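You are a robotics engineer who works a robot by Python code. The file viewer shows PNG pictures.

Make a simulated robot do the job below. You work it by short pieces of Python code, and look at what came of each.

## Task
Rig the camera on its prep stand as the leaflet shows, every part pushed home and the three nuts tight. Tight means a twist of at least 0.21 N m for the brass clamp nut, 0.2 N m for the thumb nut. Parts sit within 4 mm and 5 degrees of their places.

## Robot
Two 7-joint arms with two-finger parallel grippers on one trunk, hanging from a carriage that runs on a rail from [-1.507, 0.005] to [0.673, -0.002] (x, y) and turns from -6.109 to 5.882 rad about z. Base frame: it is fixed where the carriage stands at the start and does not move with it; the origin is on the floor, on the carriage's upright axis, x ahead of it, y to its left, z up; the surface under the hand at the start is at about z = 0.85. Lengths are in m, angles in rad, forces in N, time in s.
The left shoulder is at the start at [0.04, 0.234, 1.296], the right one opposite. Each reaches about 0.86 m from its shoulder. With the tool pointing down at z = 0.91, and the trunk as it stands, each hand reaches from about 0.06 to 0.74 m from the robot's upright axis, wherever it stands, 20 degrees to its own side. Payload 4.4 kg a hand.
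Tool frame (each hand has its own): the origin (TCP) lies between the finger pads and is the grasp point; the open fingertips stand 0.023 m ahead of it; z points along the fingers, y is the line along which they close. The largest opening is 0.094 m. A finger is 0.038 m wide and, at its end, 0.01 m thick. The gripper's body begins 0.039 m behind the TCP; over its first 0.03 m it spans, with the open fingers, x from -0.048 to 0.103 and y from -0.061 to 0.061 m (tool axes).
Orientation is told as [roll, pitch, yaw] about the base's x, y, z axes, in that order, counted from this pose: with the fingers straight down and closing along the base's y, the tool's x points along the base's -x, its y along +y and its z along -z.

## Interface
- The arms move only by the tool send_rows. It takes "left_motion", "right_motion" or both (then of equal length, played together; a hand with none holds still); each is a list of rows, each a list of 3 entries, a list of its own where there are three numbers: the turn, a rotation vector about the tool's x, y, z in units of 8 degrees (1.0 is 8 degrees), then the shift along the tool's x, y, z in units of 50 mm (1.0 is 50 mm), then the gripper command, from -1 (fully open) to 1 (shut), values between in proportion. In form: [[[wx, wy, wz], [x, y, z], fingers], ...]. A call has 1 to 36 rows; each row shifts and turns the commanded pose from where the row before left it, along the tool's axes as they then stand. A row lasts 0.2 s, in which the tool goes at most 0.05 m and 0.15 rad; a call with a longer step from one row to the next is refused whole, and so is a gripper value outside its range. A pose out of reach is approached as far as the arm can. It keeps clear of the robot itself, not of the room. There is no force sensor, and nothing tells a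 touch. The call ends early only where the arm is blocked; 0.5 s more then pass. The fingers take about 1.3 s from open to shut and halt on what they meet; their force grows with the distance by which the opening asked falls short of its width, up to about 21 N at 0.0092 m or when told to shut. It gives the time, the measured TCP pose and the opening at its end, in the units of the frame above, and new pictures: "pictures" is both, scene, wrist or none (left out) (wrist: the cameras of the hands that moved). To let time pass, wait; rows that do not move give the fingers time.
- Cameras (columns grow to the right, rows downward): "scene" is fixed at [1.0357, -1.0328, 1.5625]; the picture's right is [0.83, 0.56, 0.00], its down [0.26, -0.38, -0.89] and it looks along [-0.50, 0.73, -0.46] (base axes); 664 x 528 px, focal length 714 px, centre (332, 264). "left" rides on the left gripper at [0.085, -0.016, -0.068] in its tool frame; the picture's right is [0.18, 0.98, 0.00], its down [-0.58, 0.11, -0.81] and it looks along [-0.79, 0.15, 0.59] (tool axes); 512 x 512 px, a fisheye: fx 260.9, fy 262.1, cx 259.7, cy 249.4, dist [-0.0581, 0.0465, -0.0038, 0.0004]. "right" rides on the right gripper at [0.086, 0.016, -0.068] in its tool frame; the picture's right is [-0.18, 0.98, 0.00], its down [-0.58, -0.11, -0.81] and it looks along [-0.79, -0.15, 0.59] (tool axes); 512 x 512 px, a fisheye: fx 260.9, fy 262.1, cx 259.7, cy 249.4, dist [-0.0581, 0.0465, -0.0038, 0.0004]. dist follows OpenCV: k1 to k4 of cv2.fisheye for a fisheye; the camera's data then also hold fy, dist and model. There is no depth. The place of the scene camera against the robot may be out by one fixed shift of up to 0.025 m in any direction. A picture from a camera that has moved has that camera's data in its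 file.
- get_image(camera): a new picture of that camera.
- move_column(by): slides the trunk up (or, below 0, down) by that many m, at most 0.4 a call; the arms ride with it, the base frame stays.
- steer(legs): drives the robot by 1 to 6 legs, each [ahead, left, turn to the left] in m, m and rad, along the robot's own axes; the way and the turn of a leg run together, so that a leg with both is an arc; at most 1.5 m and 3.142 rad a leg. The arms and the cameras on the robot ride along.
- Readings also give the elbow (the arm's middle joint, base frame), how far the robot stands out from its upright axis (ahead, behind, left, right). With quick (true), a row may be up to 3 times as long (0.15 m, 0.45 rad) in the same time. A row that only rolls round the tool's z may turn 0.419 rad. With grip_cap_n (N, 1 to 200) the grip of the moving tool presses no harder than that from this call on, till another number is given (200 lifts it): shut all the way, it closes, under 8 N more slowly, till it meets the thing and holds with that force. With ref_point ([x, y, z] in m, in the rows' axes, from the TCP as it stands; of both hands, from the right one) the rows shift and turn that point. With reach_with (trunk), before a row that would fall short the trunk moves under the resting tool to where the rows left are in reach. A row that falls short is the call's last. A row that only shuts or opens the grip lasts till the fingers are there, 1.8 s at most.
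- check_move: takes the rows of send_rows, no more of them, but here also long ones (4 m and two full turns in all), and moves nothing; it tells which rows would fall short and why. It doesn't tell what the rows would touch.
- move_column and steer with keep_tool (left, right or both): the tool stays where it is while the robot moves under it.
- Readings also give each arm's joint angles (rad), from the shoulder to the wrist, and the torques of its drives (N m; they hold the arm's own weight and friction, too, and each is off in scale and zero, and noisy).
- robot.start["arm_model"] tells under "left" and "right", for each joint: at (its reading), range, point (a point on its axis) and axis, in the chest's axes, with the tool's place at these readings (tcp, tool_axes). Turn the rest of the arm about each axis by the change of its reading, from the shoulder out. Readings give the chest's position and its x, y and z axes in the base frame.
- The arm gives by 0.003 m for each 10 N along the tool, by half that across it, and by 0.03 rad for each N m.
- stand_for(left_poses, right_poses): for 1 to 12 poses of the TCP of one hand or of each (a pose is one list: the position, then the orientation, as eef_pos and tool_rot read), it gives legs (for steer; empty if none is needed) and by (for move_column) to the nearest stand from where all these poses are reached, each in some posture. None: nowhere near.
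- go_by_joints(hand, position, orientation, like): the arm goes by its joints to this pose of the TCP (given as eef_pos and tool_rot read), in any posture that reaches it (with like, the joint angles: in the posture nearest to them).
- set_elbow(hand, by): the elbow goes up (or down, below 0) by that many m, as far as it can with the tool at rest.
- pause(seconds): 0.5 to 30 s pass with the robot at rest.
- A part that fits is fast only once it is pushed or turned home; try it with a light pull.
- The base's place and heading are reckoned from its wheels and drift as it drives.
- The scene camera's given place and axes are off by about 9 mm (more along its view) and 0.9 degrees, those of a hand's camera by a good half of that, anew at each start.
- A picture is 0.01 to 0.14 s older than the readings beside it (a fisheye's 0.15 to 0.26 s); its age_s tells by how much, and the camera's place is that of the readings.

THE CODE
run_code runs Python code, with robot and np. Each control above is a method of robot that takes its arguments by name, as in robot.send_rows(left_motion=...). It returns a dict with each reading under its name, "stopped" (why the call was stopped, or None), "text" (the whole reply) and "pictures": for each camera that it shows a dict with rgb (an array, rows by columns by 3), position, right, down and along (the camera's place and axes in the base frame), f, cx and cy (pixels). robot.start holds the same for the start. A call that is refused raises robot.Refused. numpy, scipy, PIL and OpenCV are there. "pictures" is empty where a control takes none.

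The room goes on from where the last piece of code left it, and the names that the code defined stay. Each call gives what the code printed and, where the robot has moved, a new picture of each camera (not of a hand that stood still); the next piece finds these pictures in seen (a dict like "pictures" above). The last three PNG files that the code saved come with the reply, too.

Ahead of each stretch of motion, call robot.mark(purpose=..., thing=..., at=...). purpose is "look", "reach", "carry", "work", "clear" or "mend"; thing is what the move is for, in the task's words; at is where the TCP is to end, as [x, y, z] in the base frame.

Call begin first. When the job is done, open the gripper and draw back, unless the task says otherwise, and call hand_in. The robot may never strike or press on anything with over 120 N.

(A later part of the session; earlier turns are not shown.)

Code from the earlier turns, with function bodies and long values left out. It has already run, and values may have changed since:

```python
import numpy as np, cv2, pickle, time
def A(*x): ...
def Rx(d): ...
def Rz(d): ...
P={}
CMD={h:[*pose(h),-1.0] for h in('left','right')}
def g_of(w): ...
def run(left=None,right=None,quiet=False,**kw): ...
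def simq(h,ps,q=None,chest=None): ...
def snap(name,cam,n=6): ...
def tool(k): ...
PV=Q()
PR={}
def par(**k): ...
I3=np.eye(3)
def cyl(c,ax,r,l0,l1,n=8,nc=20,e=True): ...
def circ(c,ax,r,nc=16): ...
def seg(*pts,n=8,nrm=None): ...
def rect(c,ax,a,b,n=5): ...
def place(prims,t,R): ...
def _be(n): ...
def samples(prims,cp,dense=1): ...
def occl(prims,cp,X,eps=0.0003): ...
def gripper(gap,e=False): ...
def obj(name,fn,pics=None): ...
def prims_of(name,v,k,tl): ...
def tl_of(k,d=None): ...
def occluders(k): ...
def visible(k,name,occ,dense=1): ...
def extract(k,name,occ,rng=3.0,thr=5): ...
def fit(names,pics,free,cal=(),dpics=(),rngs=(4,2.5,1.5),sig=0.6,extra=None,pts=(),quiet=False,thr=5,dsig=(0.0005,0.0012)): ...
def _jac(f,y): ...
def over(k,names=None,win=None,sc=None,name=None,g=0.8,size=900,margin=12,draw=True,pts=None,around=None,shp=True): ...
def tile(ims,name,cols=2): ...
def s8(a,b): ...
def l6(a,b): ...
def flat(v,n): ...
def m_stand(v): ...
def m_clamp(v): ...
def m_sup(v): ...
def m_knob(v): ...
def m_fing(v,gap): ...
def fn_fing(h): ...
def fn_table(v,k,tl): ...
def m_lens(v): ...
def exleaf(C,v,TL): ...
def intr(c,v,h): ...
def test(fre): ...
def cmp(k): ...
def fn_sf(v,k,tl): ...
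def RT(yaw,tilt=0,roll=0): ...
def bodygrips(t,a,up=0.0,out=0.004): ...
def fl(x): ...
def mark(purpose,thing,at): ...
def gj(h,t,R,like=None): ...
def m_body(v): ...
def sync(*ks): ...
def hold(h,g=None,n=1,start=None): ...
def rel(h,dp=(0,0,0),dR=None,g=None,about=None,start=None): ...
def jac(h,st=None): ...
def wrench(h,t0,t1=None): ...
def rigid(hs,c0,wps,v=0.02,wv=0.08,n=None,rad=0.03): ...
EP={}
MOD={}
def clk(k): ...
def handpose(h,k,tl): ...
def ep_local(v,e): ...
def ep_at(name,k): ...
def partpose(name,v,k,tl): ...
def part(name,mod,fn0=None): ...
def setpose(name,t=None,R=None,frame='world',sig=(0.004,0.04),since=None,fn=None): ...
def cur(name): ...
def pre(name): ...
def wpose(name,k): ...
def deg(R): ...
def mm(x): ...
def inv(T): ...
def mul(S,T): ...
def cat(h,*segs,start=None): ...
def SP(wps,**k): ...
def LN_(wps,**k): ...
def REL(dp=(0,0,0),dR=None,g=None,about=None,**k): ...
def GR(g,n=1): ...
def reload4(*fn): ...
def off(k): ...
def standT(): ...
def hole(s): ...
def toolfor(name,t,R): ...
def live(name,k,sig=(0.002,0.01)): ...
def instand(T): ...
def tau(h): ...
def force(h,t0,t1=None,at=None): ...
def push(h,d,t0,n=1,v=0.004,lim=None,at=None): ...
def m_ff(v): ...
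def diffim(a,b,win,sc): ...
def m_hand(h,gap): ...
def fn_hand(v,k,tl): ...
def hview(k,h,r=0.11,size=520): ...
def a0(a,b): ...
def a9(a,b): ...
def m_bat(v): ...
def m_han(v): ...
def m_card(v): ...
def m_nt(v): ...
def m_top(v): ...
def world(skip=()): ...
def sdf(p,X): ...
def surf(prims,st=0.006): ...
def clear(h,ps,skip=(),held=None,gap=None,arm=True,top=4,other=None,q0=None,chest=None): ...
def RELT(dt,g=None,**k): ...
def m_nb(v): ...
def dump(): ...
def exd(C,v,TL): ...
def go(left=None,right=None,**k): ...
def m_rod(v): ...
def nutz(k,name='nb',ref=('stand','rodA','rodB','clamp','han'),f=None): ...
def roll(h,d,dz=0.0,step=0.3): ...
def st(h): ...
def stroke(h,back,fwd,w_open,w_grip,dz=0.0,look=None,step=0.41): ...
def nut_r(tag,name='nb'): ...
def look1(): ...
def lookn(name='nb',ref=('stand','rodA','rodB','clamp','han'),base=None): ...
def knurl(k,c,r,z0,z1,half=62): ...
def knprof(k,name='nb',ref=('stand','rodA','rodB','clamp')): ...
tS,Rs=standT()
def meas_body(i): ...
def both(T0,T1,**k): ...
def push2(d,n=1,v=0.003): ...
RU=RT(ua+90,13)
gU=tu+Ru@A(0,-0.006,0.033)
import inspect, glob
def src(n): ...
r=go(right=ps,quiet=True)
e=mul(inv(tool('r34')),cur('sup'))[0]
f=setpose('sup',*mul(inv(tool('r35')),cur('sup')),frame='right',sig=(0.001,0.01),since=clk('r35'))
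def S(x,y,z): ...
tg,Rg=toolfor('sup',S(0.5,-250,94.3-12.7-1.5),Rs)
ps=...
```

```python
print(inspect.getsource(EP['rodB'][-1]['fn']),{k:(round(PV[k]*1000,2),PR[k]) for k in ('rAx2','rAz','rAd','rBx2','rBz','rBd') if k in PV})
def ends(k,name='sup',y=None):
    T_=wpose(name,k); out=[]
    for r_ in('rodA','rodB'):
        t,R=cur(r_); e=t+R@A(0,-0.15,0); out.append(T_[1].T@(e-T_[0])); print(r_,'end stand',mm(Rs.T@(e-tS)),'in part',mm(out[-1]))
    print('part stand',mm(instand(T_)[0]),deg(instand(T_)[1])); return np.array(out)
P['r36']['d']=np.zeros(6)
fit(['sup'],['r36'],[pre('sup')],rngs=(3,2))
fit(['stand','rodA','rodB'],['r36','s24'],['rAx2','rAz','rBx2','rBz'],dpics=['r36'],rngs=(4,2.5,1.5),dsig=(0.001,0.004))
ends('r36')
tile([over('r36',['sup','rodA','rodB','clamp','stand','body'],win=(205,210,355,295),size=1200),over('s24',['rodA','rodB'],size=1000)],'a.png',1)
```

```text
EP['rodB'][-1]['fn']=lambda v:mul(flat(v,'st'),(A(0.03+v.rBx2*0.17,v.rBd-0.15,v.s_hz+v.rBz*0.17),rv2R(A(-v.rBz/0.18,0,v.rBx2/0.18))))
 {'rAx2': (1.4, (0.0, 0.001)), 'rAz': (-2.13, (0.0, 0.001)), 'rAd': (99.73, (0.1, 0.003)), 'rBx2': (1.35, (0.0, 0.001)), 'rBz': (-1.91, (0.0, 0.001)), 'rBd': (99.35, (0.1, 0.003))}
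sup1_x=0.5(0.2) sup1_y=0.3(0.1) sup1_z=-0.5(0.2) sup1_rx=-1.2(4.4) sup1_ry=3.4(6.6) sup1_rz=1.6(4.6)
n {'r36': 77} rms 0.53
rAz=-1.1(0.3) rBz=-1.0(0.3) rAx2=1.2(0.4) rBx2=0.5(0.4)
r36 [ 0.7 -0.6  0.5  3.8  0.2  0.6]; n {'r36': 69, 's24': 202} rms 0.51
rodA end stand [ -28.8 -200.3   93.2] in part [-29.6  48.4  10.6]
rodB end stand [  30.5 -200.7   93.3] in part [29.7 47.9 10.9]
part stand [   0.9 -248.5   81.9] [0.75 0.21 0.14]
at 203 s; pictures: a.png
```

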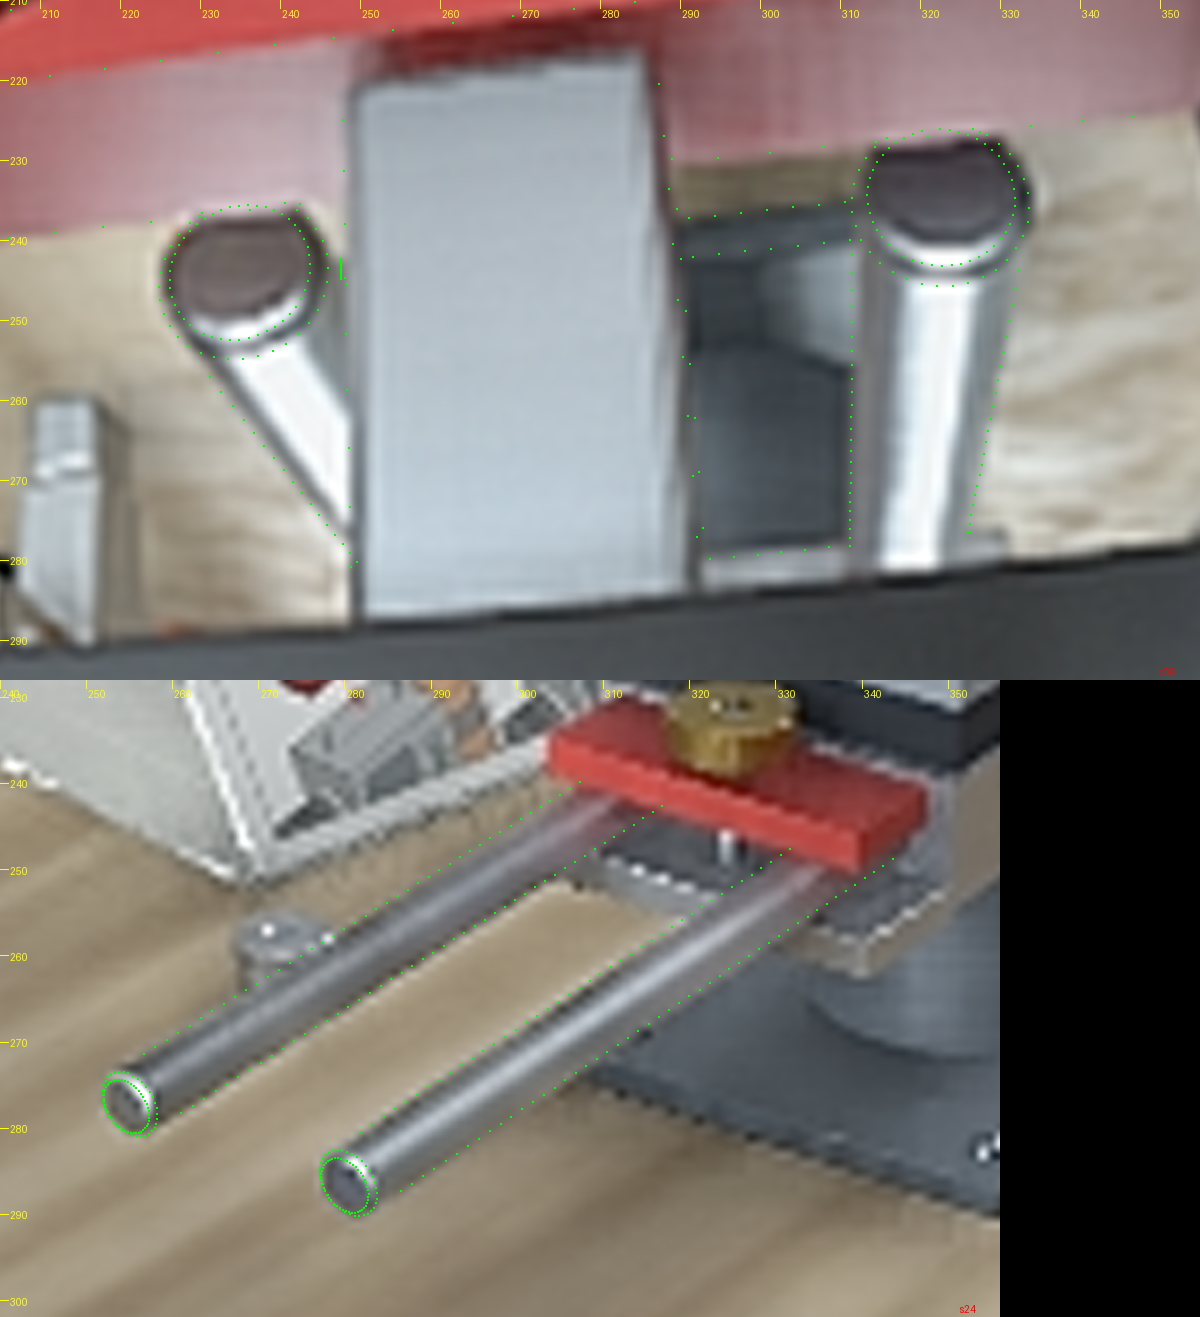

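```python
par(r_c=(0.002,0.0005))
def m_rod(v): return [cyl((0,0,0),'y',v.r_r,-v.r_l+v.r_c,v.r_l-v.r_c,n=24,nc=12),circ((0,-v.r_l,0),'-y',v.r_r-v.r_c,nc=24)]
MOD['rodA']=MOD['rodB']=m_rod
PV['rAz']=PV['rBz']=-0.002
for n in('rAz','rBz','rAx2','rBx2'): PR[n]=(PV[n],0.001)
fit(['stand','rodA','rodB'],['r36','s24'],['rAx2','rAz','rBx2','rBz','r_c'],dpics=['r36'],rngs=(2,1.5,1.2),dsig=(0.001,0.004))
E=ends('r36')
tile([over('r36',['sup','rodA','rodB','clamp','stand','body'],win=(205,210,355,295),size=1200)],'a.png',1)
```

```text
rAz=-1.8(0.3) rBz=-1.8(0.3) rAx2=0.6(0.4) rBx2=0.4(0.3) r_c=2.2(0.1)
r36 [ 0.5 -0.1  0.3  3.5  0.4  2.3]; n {'r36': 77, 's24': 204} rms 0.45
rodA end stand [ -29.4 -200.3   92.5] in part [-30.   48.   10.2]
rodB end stand [  30.4 -200.6   92.6] in part [29.8 47.4 10.4]
part stand [   0.7 -248.    81.7] [0.73 0.22 0.24]
at 203 s; pictures: a.png
```

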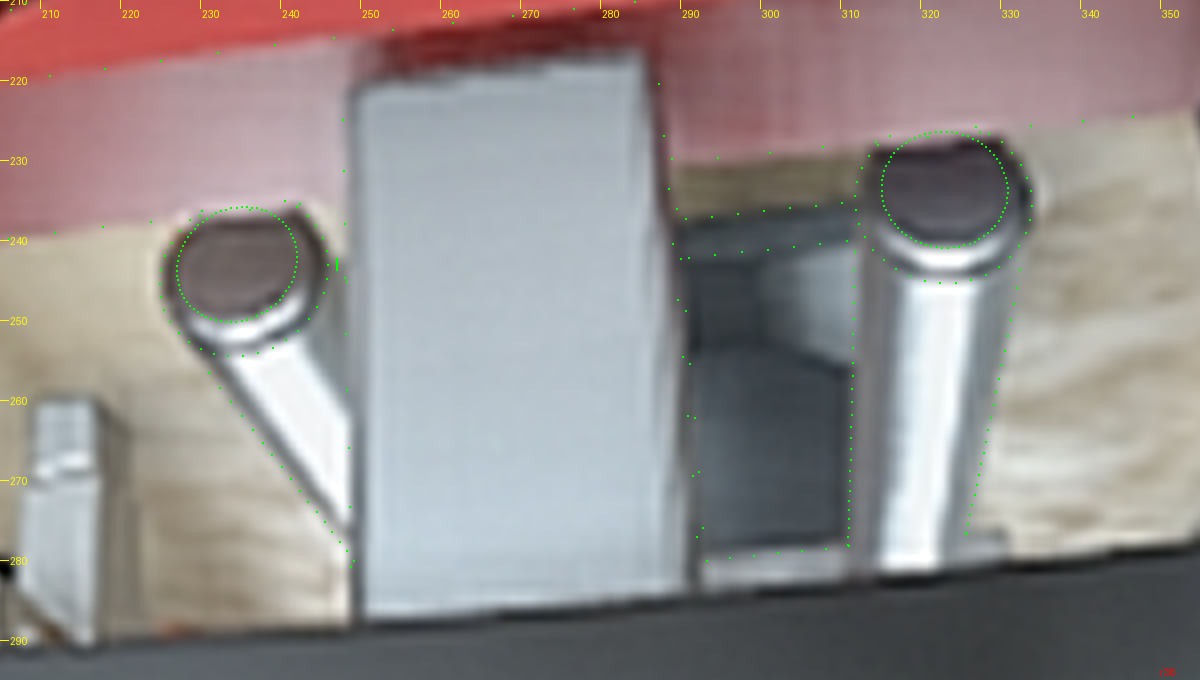

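```python
def rodz(y): return 94.3+ (PV['rAz']+PV['rBz'])/2*1000*(-y-20)/180   # mm, stand frame
def rodx(y): return (PV['rAx2']+PV['rBx2'])/2*1000*(-y-20)/180
def corr(h,k):
    """true minus commanded at picture k (the hand has not moved since)"""
    t,R=tool(k); return t-CMD[h][0],R@CMD[h][1].T
dT,dR=corr('right','r36'); print(mm(dT),deg(dR))
def onrods(name,y,hz,g=None):
    t,R=toolfor(name,S(rodx(y),y,rodz(y)-hz),Rs@Rx(0.6)@Rz(0.1)); return (t-dT,dR.T@R,g)
p1=cat('right',LN_([onrods('sup',-216,12.7)],v=0.018),LN_([onrods('sup',-200,12.7)],v=0.006))
p2=cat('right',LN_([onrods('sup',-45,12.7)],v=0.02),start=p1[-1])
print([mm(p[0]) for p in p1])
clear('right',[(t+dT,dR@R,g) for t,R,g in p1+p2],gap=0.0875,top=6)
```

```text
[0.6 2.2 1.1] [0.59 0.09 0.17]
[array([ 303.1, -190.5,  963.7]), array([ 303. , -174.4,  962.7]), array([ 303. , -169.1,  962.8]), array([ 303. , -163.8,  962.8]), array([ 303. , -158.4,  962.9])]
right [('clamp/hand', -0.4, 12), ('rodA/hand', 6.0, 12), ('rodB/hand', 6.5, 12), ('stand/hand', 7.8, 12), ('body/hand', 7.8, 12), ('nb/hand', 31.0, 12)] ik 0.0 [ 0.75  0.4  -1.72  1.79  0.7  -1.09 -0.01]
at 203 s; pictures: none, as the robot has not moved
```

```python
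mark('carry','lens support',p2[-1][0])
t0=tau('right')
go(right=p1,quiet=True); st('right')
snap('r37','right',4)
fit(['sup'],['r37'],[],quiet=True) if False else None
fit(['stand','rodA','rodB','clamp'],['r37'],[],dpics=['r37'],rngs=(3,2),dsig=(0.001,0.004))
ends('r37')
tile([over('r37',['sup','rodA','rodB','clamp','stand','body'],win=(160,150,380,300),size=1100)],'a.png',1)
```

```text
z [ 303.9 -164.7  965.8] err [ 0.9 -6.3  2.9] [-0.85  0.27 -0.25] F [ -1.9 -16.5   6. ] q7 -0.178 tau7 0.11 gap 0.0872 t 204.1

r37 [ 0.2  0.2 -1.2 -2.2 -0.6 -1.9]; n {'r37': 43} rms 0.44
rodA end stand [ -29.4 -200.3   92.5] in part [-30.2   8.1  11.8]
rodB end stand [  30.4 -200.6   92.6] in part [29.6  8.2 12. ]
part stand [   0.6 -208.8   80.7] [-0.85  0.14 -0.43]
at 204 s; pictures: scene, right, left, a.png
```

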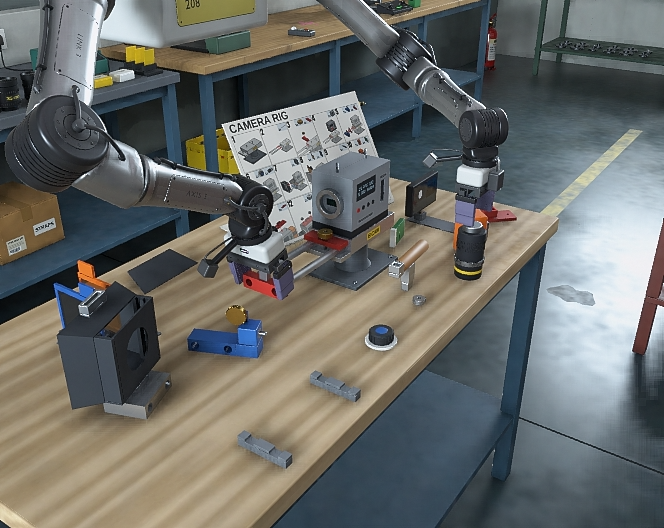

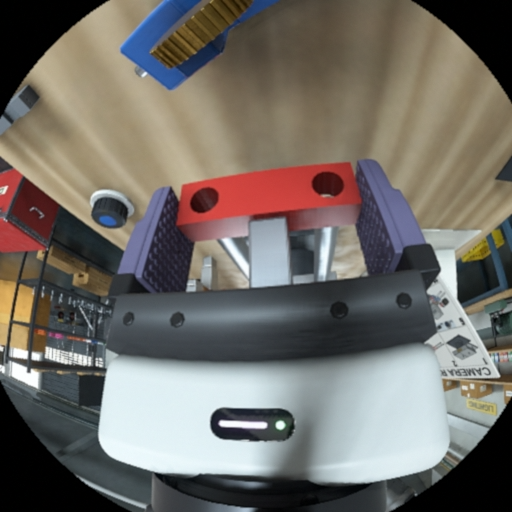

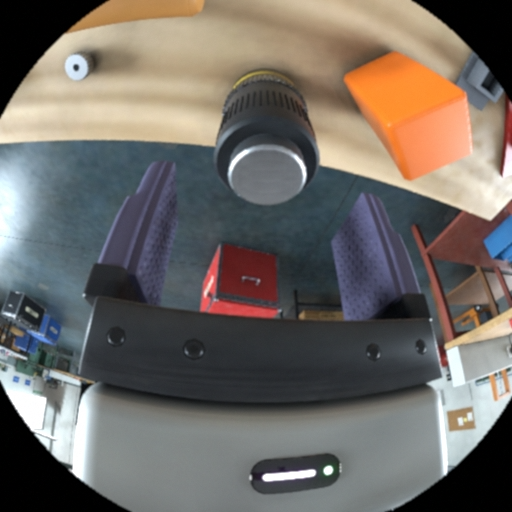

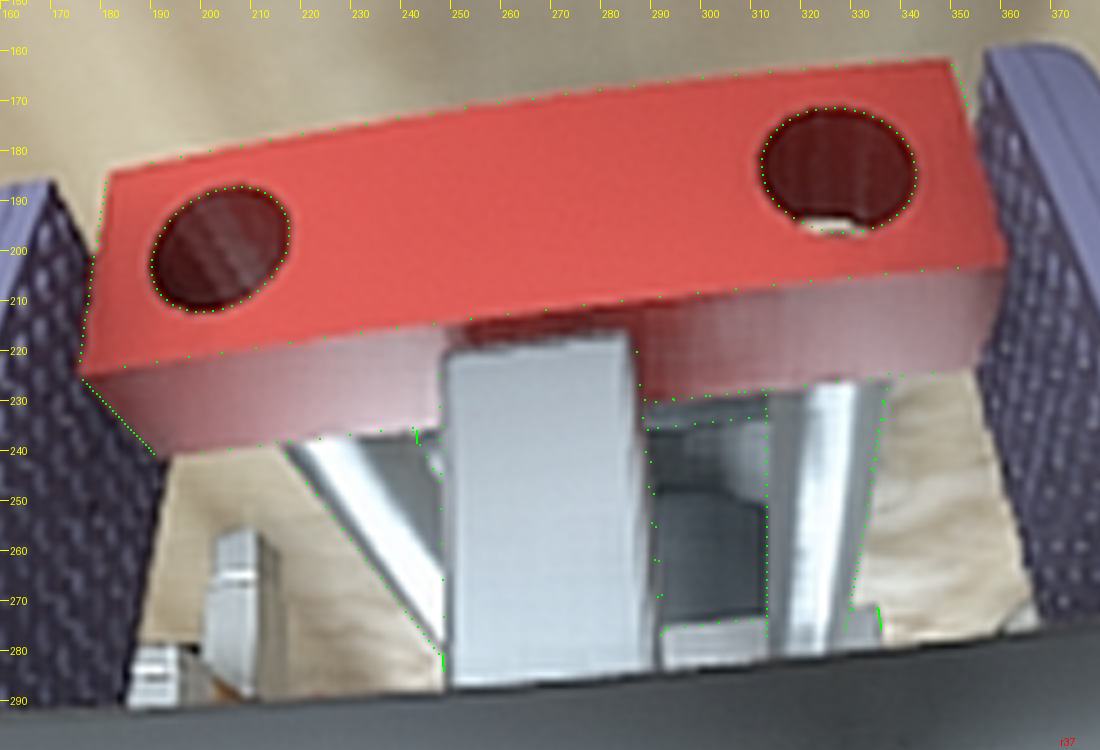

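```python
go(right=cat('right',REL((0,0,0.0025),v=0.002)),quiet=True); st('right')
snap('r38','right',4)
fit(['stand','rodA','rodB','clamp'],['r38'],[],dpics=['r38'],rngs=(3,2),dsig=(0.001,0.004))
ends('r38')
tile([over(k,['sup'],win=(300,160,360,240),size=560,draw=False) for k in('r36','r37','r38')],'a.png',3)
```

```text
z [ 302.7 -156.7  965.8] err [-0.3  1.7  0.4] [ 0.13 -0.02 -0.26] F [-0.6 -1.5  0.9] q7 -0.171 tau7 0.05 gap 0.0872 t 205.1

r38 [ 0.3 -0.2 -0.4  0.6 -0.9 -3.8]; n {'r38': 54} rms 0.47
rodA end stand [ -29.4 -200.3   92.5] in part [-29.2   0.2  11.2]
rodB end stand [  30.4 -200.6   92.6] in part [30.6  0.4 11.1]
part stand [  -0.2 -200.7   81.4] [ 0.18 -0.12 -0.56]
at 205 s; pictures: scene, right, left, a.png
```

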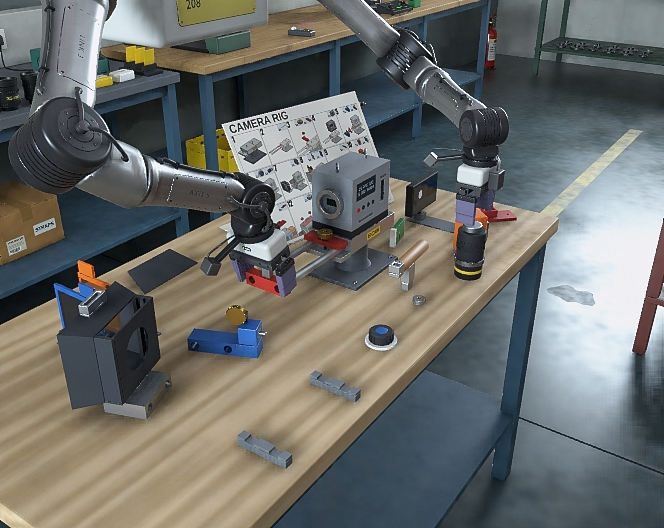

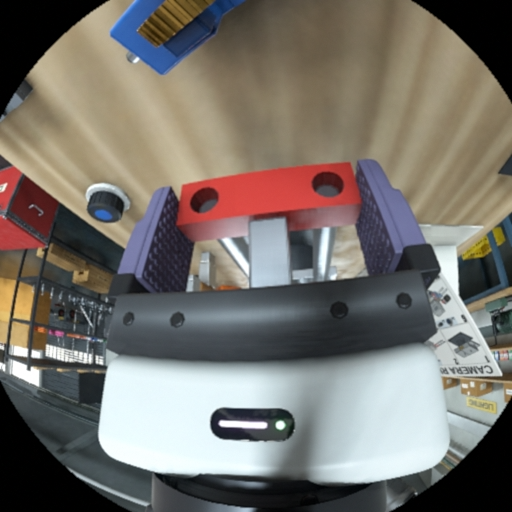

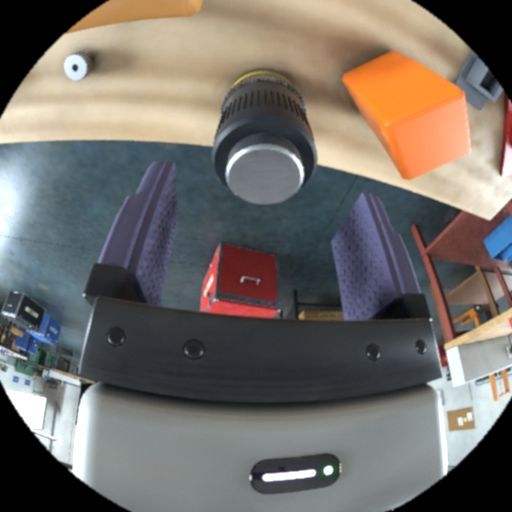

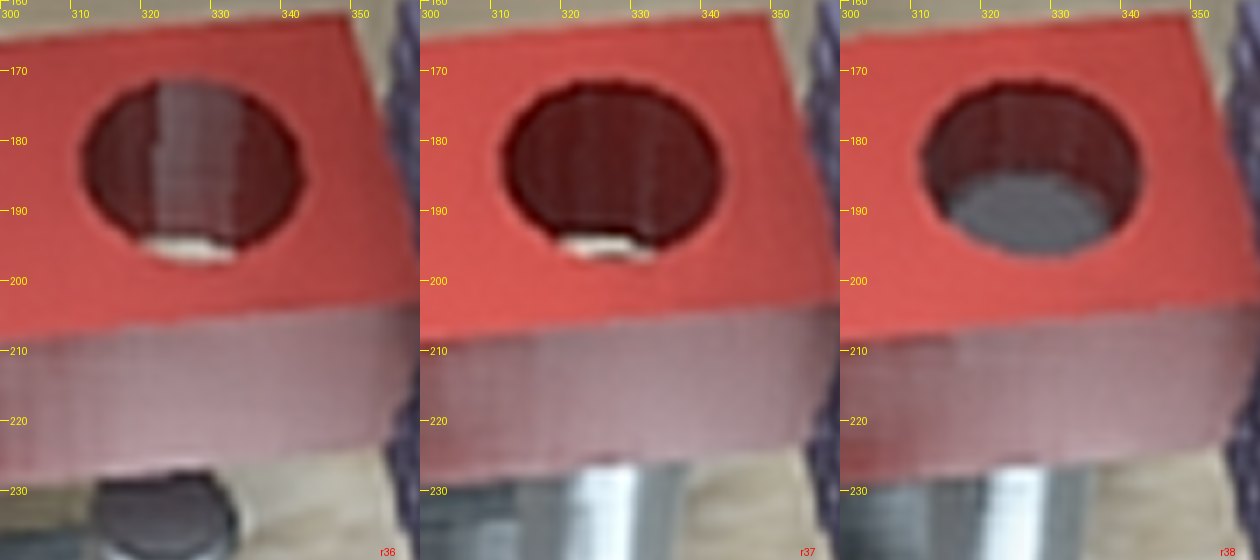

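```python
mark('work','lens support',CMD['right'][0]+A(0,0.155,0))
t0=tau('right')
go(right=cat('right',REL((0.0003,0.014,0.0002),v=0.014),REL((0.0004,0.130,0.0009),v=0.026)),quiet=True); st('right')
snap('r39','right',4); snap('s26','scene',4)
fit(['stand','rodA','rodB','clamp','body','nb'],['r39'],[],dpics=['r39'],rngs=(3,2),dsig=(0.001,0.004))
ends('r39')
tile([over('r39',['sup','rodA','rodB','clamp','stand','body'],win=(160,130,380,300),size=800),over('s26',['sup','clamp','stand'],around=(S(0,-50,110),0.09),size=620)],'a.png',2)
```

```text
z [304.5 -14.1 966.2] err [ 0.8  0.3 -0.3] [-0.04  0.1  -0.23] F [-2.5 -4.3 -4.6] q7 -0.01 tau7 -0.01 gap 0.0872 t 207.1

r39 [-0.4  1.  -0.2  2.7 -0.8 -2.2]; n {'r39': 114} rms 0.56
rodA end stand [ -29.4 -200.3   92.5] in part [ -28.3 -143.8   10.5]
rodB end stand [  30.4 -200.6   92.6] in part [  31.4 -143.7   10.6]
part stand [  0.  -56.7  82.3] [ 0.13 -0.01 -0.44]
at 207 s; pictures: scene, right, a.png
```

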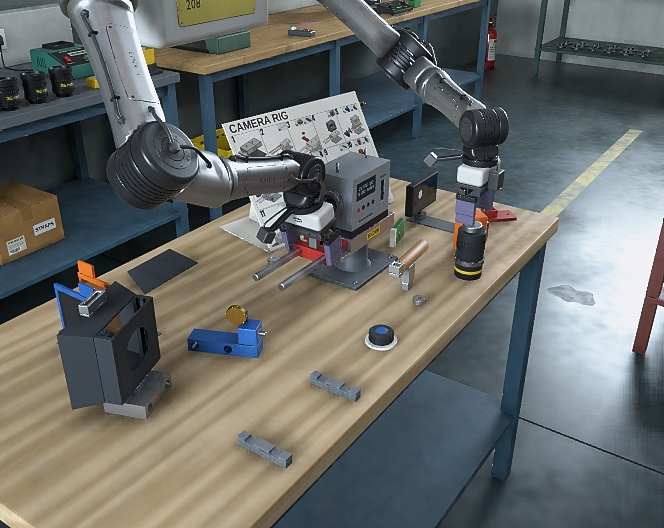

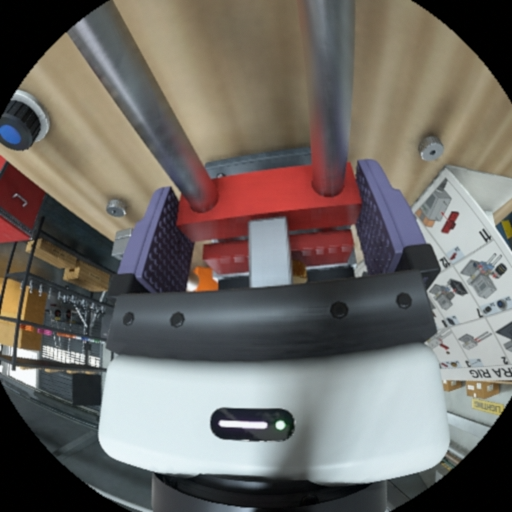

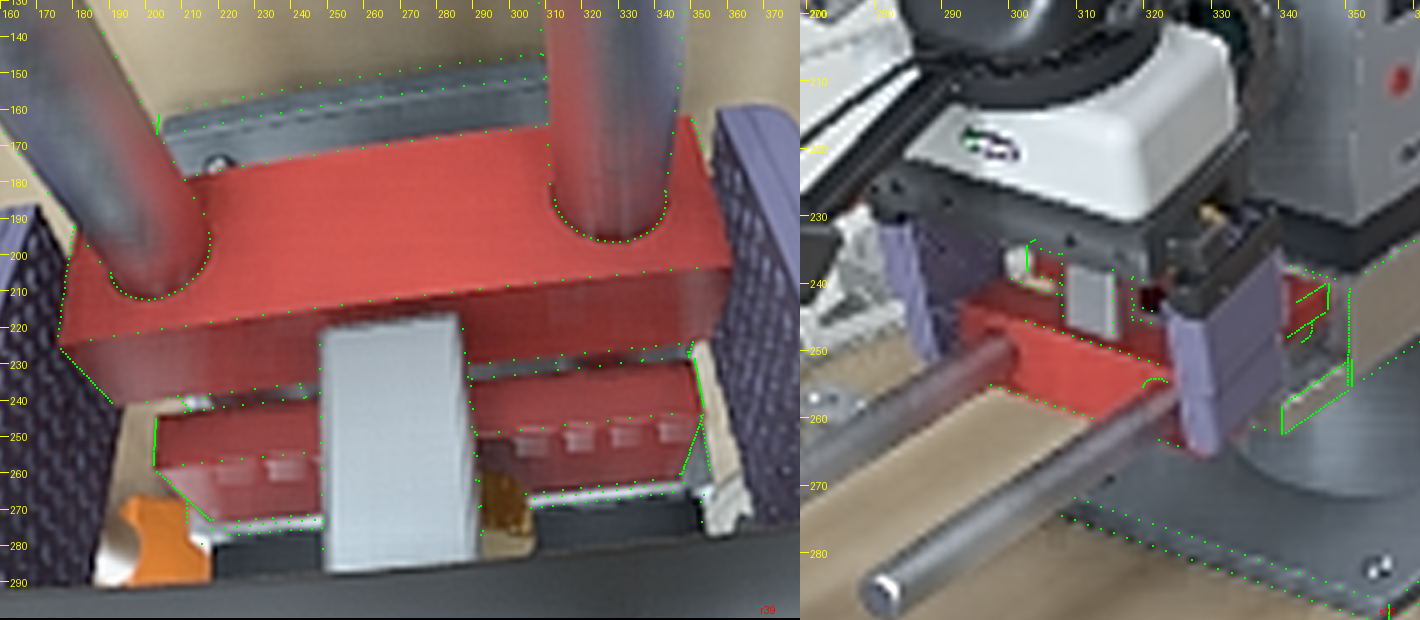

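```python
t0=tau('right')
run(right=cat('right',REL((0,0.009,-0.0003),v=0.006)),quiet=True); st('right')
push('right',(0,0.004,0),t0,n=3,v=0.004,lim=11)
run(right=hold('right'),quiet=True)
snap('r40','right',4); snap('s27','scene',4)
fit(['stand','rodA','rodB','clamp','body','nb'],['r40'],[],dpics=['r40'],rngs=(3,2),dsig=(0.001,0.004))
fit(['sup'],['r40'],[pre('sup')],rngs=(3,2))
ends('r40')
tile([over('r40',['sup','rodA','rodB','clamp','stand','body'],win=(160,130,380,300),size=800),over('s27',['sup','clamp','stand'],around=(S(0,-50,110),0.09),size=620)],'a.png',2)
```

```text
z [303.6  -3.4 964.9] err [-0.1  2.  -1.3] [-0.04  0.1  -0.23] F [-1.4 -1.1  2.2] q7 0.002 tau7 0.06 gap 0.0872 t 207.8
pos [303.7  -3.8 964.5] err [-0.  -2.4 -1.7] [-0.33  0.21  0.14] F [-0.5 -7.1  2.7] gap 0.0872
pos [303.8  -4.1 965.1] err [ 0.1 -6.7 -1.1] [-0.62  0.38  0.64] F [ -1.8 -12.4   4.7] gap 0.0872

r40 [ 1.3  1.1  0.3  0.3 -0.9 -4.5]; n {'r40': 92} rms 0.63
sup1_x=0.4(0.3) sup1_y=-0.0(0.1) sup1_z=-0.5(0.3) sup1_rx=-5.6(4.8) sup1_ry=5.8(8.5) sup1_rz=-2.7(5.6)
n {'r40': 53} rms 0.51
rodA end stand [ -29.4 -200.3   92.5] in part [ -31.6 -153.6    8.7]
rodB end stand [  30.4 -200.6   92.6] in part [  28.2 -154.5    9.1]
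part stand [  0.6 -46.5  81.7] [-0.71  0.33  0.57]
at 209 s; pictures: scene, right, a.png
```

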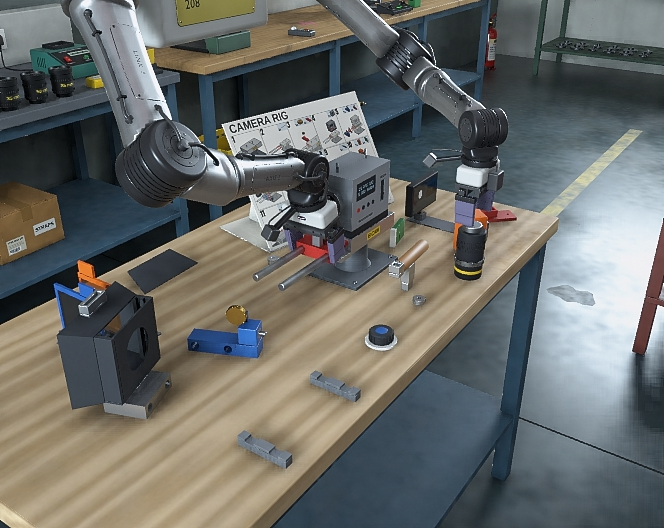

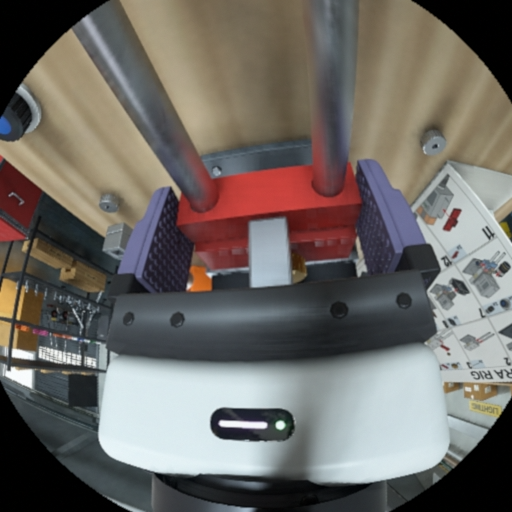

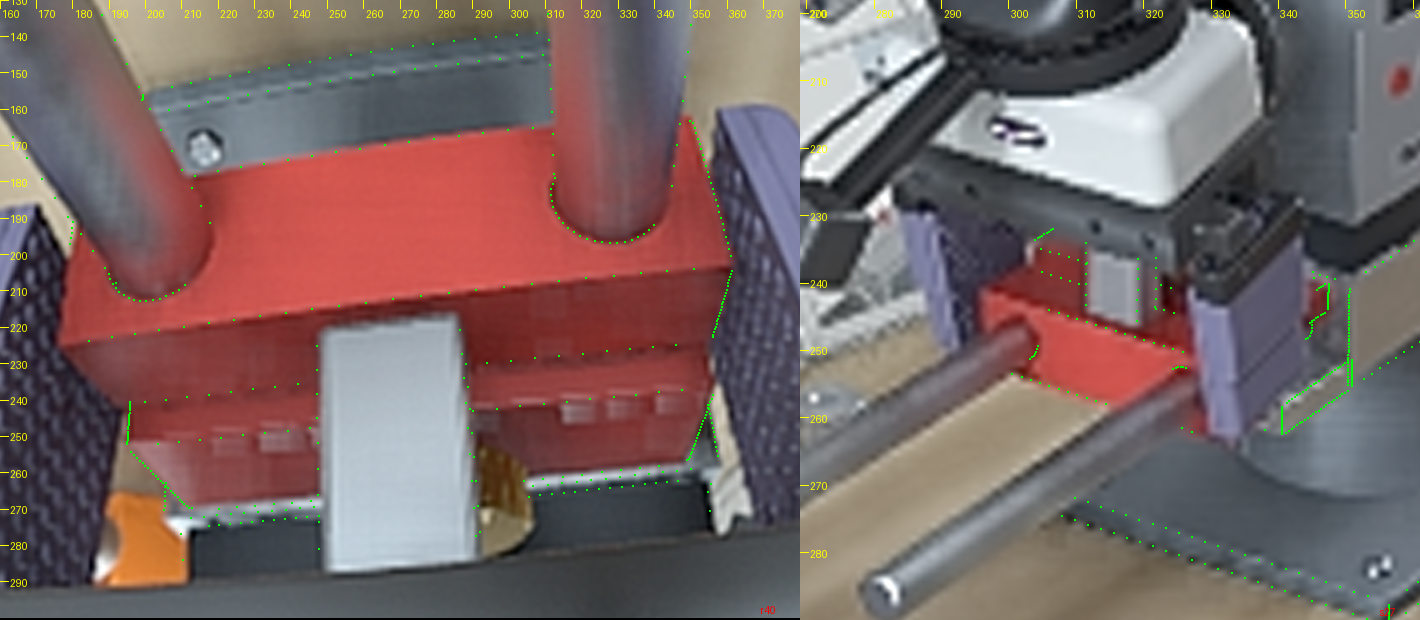

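```python
setpose('sup',S(0,-46.3,81.7),Rs,sig=((0.0003,0.002,0.0005),0.005))
PV['rAz']=PV['rBz']=-0.001; PV['rAx2']=PV['rBx2']=0.0002
for n in('rAz','rBz','rAx2','rBx2'): PR[n]=(PV[n],0.0005)
tF,RF=cur('ff'); yF=deg(RF)[2]
RG=RT(yF,-10); gF=tF+RF@A(0.0690,0,0.0555)
p0=cat('right',REL((0,-0.007,-0.001),v=0.007),GR(-1))
hov=gF+RG@A(0,0,-0.06)
p1=cat('right',RELT((0,0,-0.04),v=0.02),SP([(A(0.315,-0.10,1.04),RT(70,6),g_of(0.07)),(hov+A(0,0.02,0.03),RT(yF+5,-9),g_of(0.06)),(hov,RG,g_of(0.06))],v=0.04),start=p0[-1])
p2=cat('right',LN_([(gF,RG,None)],v=0.02),start=p1[-1])
clear('right',p0[1:]+p1,top=5); clear('right',p2,top=5,q0=simq('right',p1)[-1][0]); clear('right',p2,gap=0.033,top=2,arm=False,skip=())
print(len(p1))
# final pose on the rods
Tin=mul(inv((gF,RG)),cur('ff')); 
fin=[(*mul((S(0,y,81.8),Rs),inv(Tin)),g_of(0.045)) for y in(-260,-200,-140,-72)]
clear('right',fin,skip=('ff',),top=6,q0=simq('right',p1)[-1][0])
```

```text
right [('sup/hand', -9.9, 0), ('clamp/hand', 0.5, 0), ('nb/hand', 4.0, 0), ('stand/hand', 8.0, 1), ('rodB/hand', 9.4, 1)] ik 0.0 [ 0.68  0.78 -1.49  1.79  0.92 -1.33  0.7 ]
right [('ff/hand', 9.7, 2), ('rodB/hand', 25.1, 2), ('table/hand', 30.1, 2), ('rodA/hand', 48.5, 2), ('matte/arm', 51.4, 2)] ik 0.0 [ 0.62  0.72 -1.52  1.63  0.88 -1.21  0.65]
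right [('ff/hand', 0.2, 2), ('rodB/hand', 25.1, 2)] ik 0 
12
right [('clamp/hand', 9.9, 3), ('sup/hand', 11.9, 3), ('rodB/hand', 21.3, 3), ('body/hand', 25.5, 3), ('stand/hand', 30.9, 3), ('nb/hand', 36.2, 3)] ik 0.0 [ 0.71  0.31 -1.42  1.58  0.92 -1.5   1.25]
at 209 s; pictures: none, as the robot has not moved
```

```python
p0=cat('right',REL((0,-0.007,0),v=0.008),GR(-1))
mark('clear','lens support',p1[1][0])
run(right=p0,quiet=True)
p1=cat('right',RELT((0,0,-0.04),v=0.02),SP([(A(0.315,-0.10,1.04),RT(70,6),g_of(0.07)),(hov+A(0,0.02,0.03),RT(yF+5,-9),g_of(0.06)),(hov,RG,g_of(0.06))],v=0.04))
mark('reach','follow focus',gF)
go(right=p1)
snap('r41','right',4); snap('s28','scene',5)
fit(['ff'],['r41'],[],dpics=['r41'],rngs=(6,3,2),dsig=(0.002,0.006))
fit(['sup'],['s28'],[pre('sup')],rngs=(3,2))
print('ff in tool',mm(mul(inv(tool('r41')),cur('ff'))[0]),'wanted',mm(mul(inv((hov,RG)),cur('ff'))[0]),mm(corr('right','r41')[0]),deg(corr('right','r41')[1]))
tile([over('r41',['ff'],size=760,margin=40),over('s28',['sup','clamp','stand'],around=(S(0,-50,110),0.09),size=620)],'a.png',2)
```

```text
t 212.9 chest [0.0002, -0.0006, 1.4865]
right pos [ 0.3423 -0.2307  0.9653] err mm [ 0.4  0.1 -0.8] deg [-0.05  0.13 -0.3 ] gap 0.06 
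   q [0.682, 0.782, -1.496, 1.784, 0.927, -1.326, 0.696] tau [13.29, 5.98, 5.64, 4.06, 0.06, -0.19, -0.03] elbow [0.2255, -0.473, 1.2627]

r41 [ 0.5  0.1 -0.9  4.   3.  -2.8]; n {'r41': 98} rms 0.53
sup2_x=0.3(0.3) sup2_y=0.8(0.6) sup2_z=-1.0(0.3) sup2_rx=1.7(4.8) sup2_ry=1.8(4.3) sup2_rz=1.3(4.7)
n {'s28': 81} rms 0.5
ff in tool [ 59.8  -1.3 126.3] wanted [ 58.3   0.  126.6] [ 1.5  0.8 -0.8] [ 0.18  0.24 -0.5 ]
at 213 s; pictures: scene, right, a.png
```

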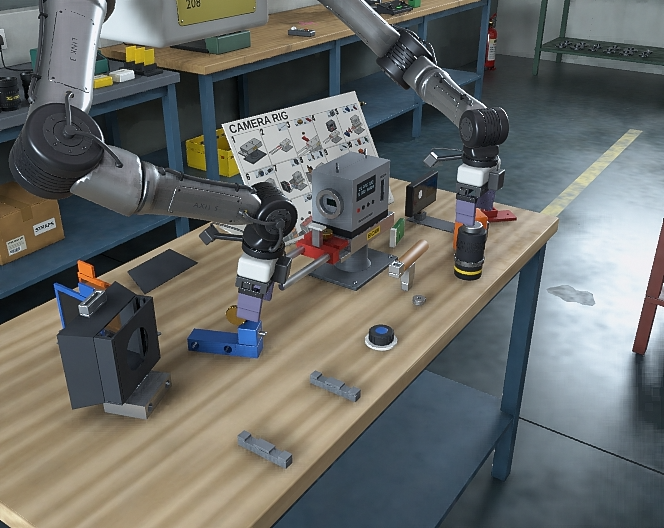

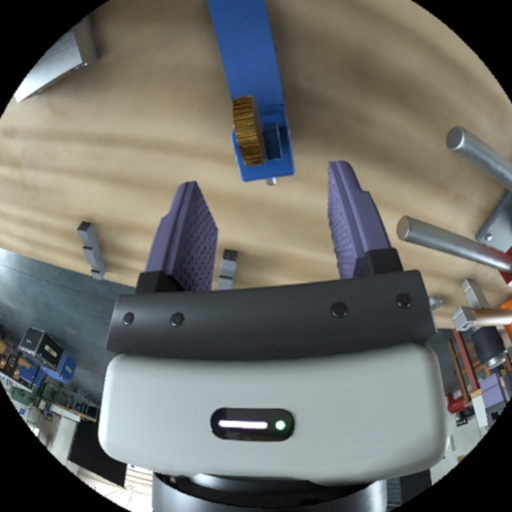

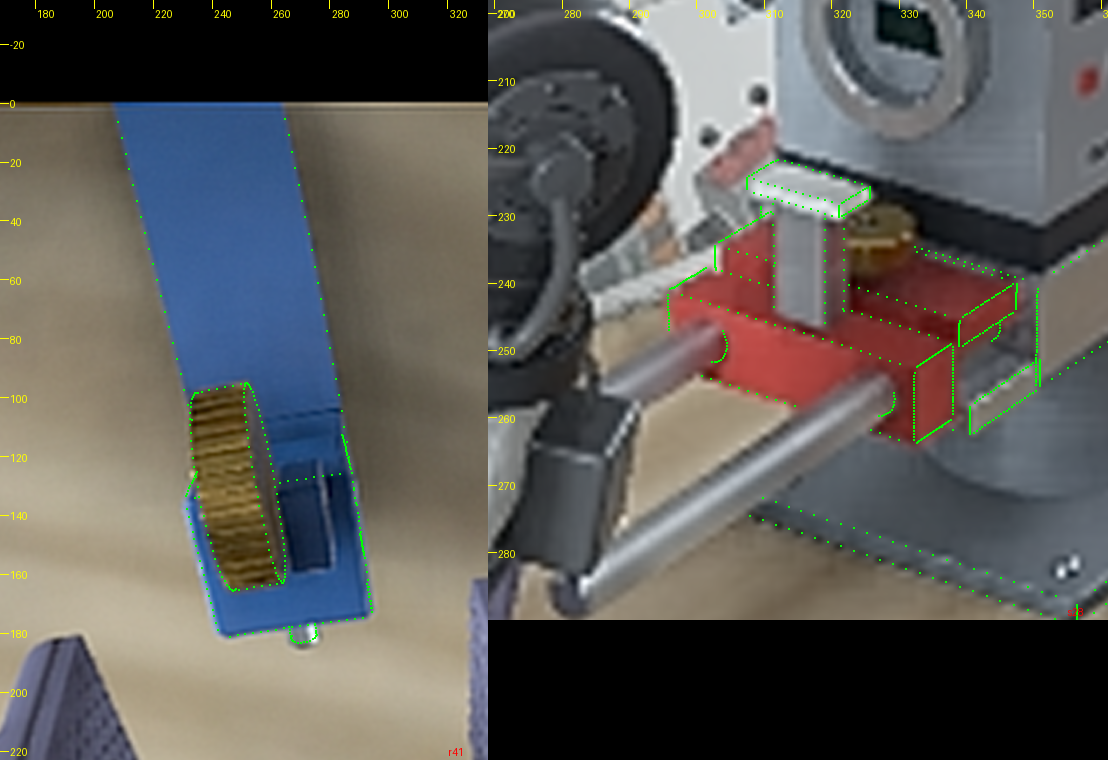

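```python
dT,dR=corr('right','r41')
ps=cat('right',LN_([(gF-dT+RG@A(0,0,-0.015),RG,None,0.025),(gF-dT,RG,g_of(0.05),0.015)]))
r=run(right=ps,quiet=True)
if not r['stopped']:
    run(right=hold('right',1.0)); snap('r42','right',4)
    fit(['ff','rodA','rodB'],['r42'],[],dpics=['r42'],rngs=(6,3,2),dsig=(0.002,0.006))
    f=setpose('ff',*mul(inv(tool('r42')),cur('ff')),frame='right',sig=(0.001,0.01),since=clk('r42'))
    fit(['ff'],['r42'],[f],rngs=(3,2)); print(mm(cur('ff')[0]))
    tile([over('r42',['ff','rodA','rodB'],win=(130,0,512,300),size=1100)],'a.png',2)
```

```text
t 215.1 chest [0.0001, -0.0005, 1.4865]
right pos [ 0.3315 -0.2346  0.9076] err mm [ 0.7  1.  -0.3] deg [-0.    0.15 -0.08] gap 0.0338 
   q [0.611, 0.726, -1.513, 1.628, 0.874, -1.215, 0.648] tau [12.81, 6.48, 5.07, 3.79, 0.12, -0.27, -0.01] elbow [0.2136, -0.457, 1.2408]

r42 [ 1.6  0.1 -0.   1.1 -0.8  4.5]; n {'r42': 70} rms 0.53
ff1_x=0.5(0.5) ff1_y=-0.0(0.1) ff1_z=-0.1(0.3) ff1_rx=0.7(2.3) ff1_ry=5.4(6.0) ff1_rz=1.1(2.8)
n {'r42': 68} rms 0.5
[60.2  0.3 67.2]
at 215 s; pictures: scene, right, a.png
```

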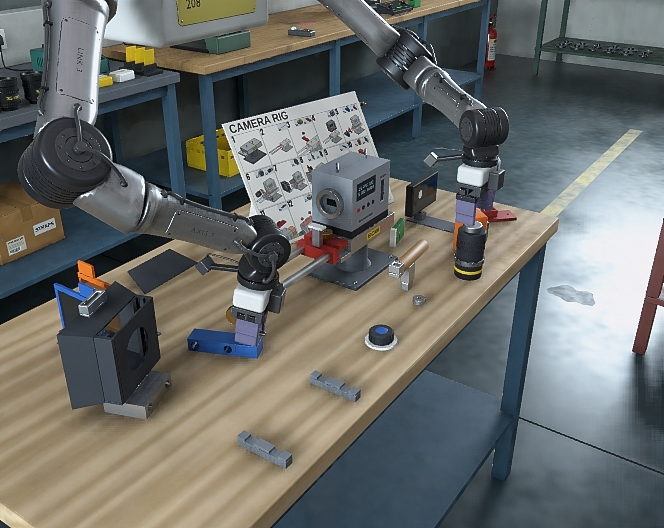

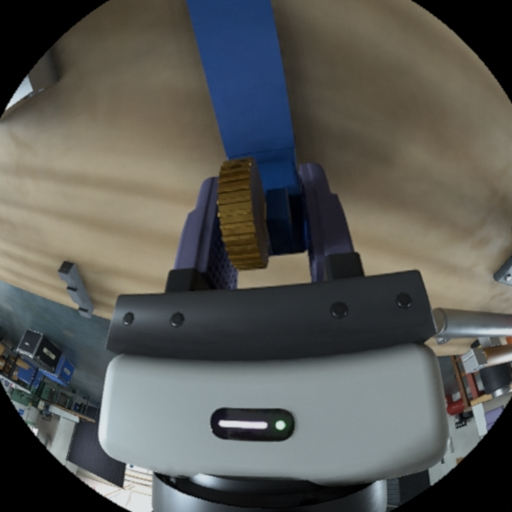

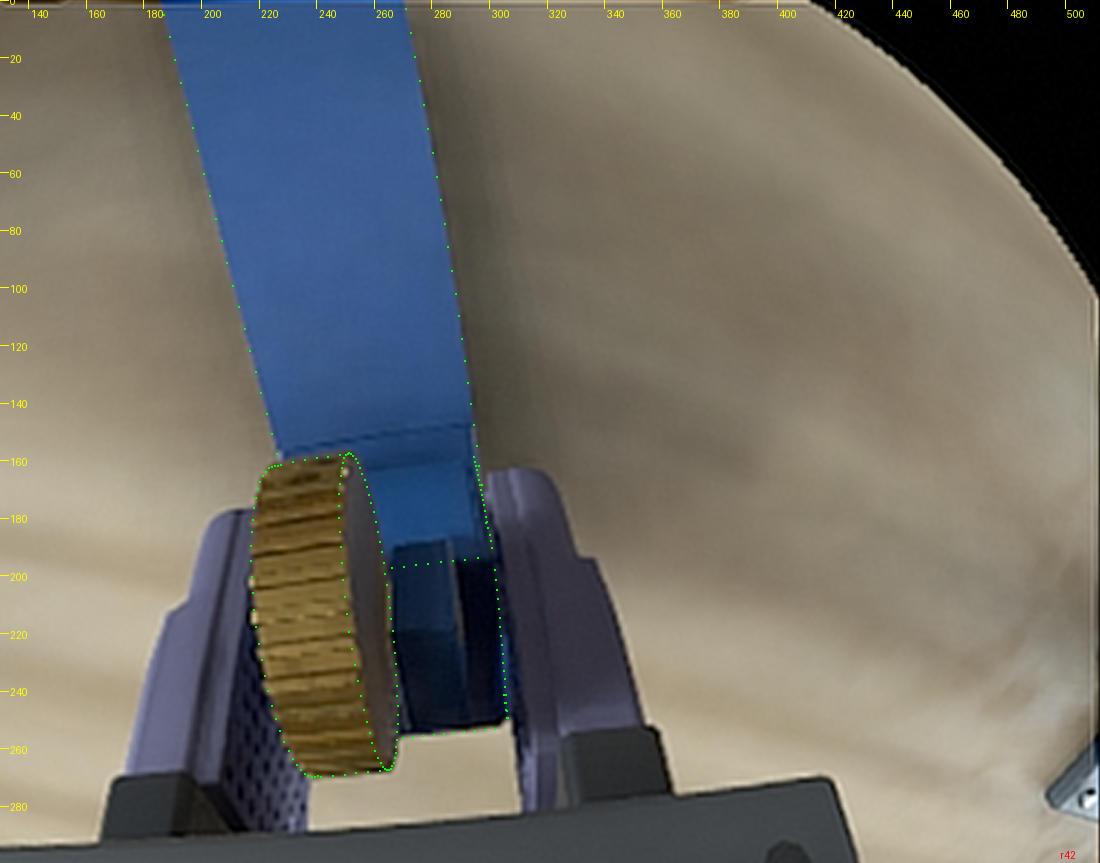

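```python
PV['g_bw']=0.0169
dT=A(0.0012,0.001,-0.0002); dR=I3
tg,Rg=toolfor('ff',S(0.2,-232,93.5-12.4),Rs@Rx(0.3))
tg=tg-dT
ps=cat('right',REL((0,0,0.015),v=0.015),SP([(tg+A(-0.008,-0.022,0.002),Rz(4)@Rg,None),(tg,Rg,None)],v=0.025,rad=0.03))
clear('right',ps,held='ff',gap=0.034,top=4); print(len(ps))
mark('carry','follow focus',tg)
go(right=ps)
snap('r43','right',5); snap('s29','scene',5)
fit(['ff'],['r43'],[pre('ff')],rngs=(3,2))
fit(['stand','body','clamp','nb','rodA','rodB','sup'],['r43'],[],dpics=['r43'],rngs=(6,3,2),dsig=(0.002,0.006))
ends('r43','ff')
tile([over('r43',['ff','sup','rodA','rodB','clamp','stand','body'],win=(170,0,512,300),size=800),over('s29',['ff','rodA','rodB'],around=(S(20,-220,110),0.09),size=620)],'a.png')
```

```text
right [('table/held', 15.7, 0), ('rodB/held', 17.6, 5), ('rodA/held', 18.0, 5), ('rodB/hand', 23.5, 5)] ik 0.0 [ 0.67  0.69 -1.37  1.76  0.98 -1.39  1.06]
6
t 216.9 chest [0.0, -0.0006, 1.4859]
right pos [ 0.3727 -0.184   0.9899] err mm [0.2 0.1 1. ] deg [ 0.29 -0.11 -0.24] gap 0.0338 
   q [0.677, 0.696, -1.375, 1.761, 0.984, -1.388, 1.063] tau [14.84, 5.38, 6.84, 5.3, 0.28, -0.08, -0.02] elbow [0.2375, -0.4515, 1.252]
ff1_x=0.3(0.5) ff1_y=-0.0(0.2) ff1_z=-0.2(0.3) ff1_rx=3.0(2.8) ff1_ry=-2.1(6.6) ff1_rz=1.8(3.9)
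n {'r43': 59} rms 0.63

r43 [-1.   1.6  0.4  1.3  0.4 -5.4]; n {'r43': 46} rms 0.49
rodA end stand [ -29.8 -200.3   93.3] in part [-28.9  29.9  10. ]
rodB end stand [  30.2 -200.7   93.3] in part [31.1 30.1  9.6]
part stand [  -1.1 -230.3   83.3] [ 0.52 -0.46 -0.56]
at 217 s; pictures: scene, right, a.png
```

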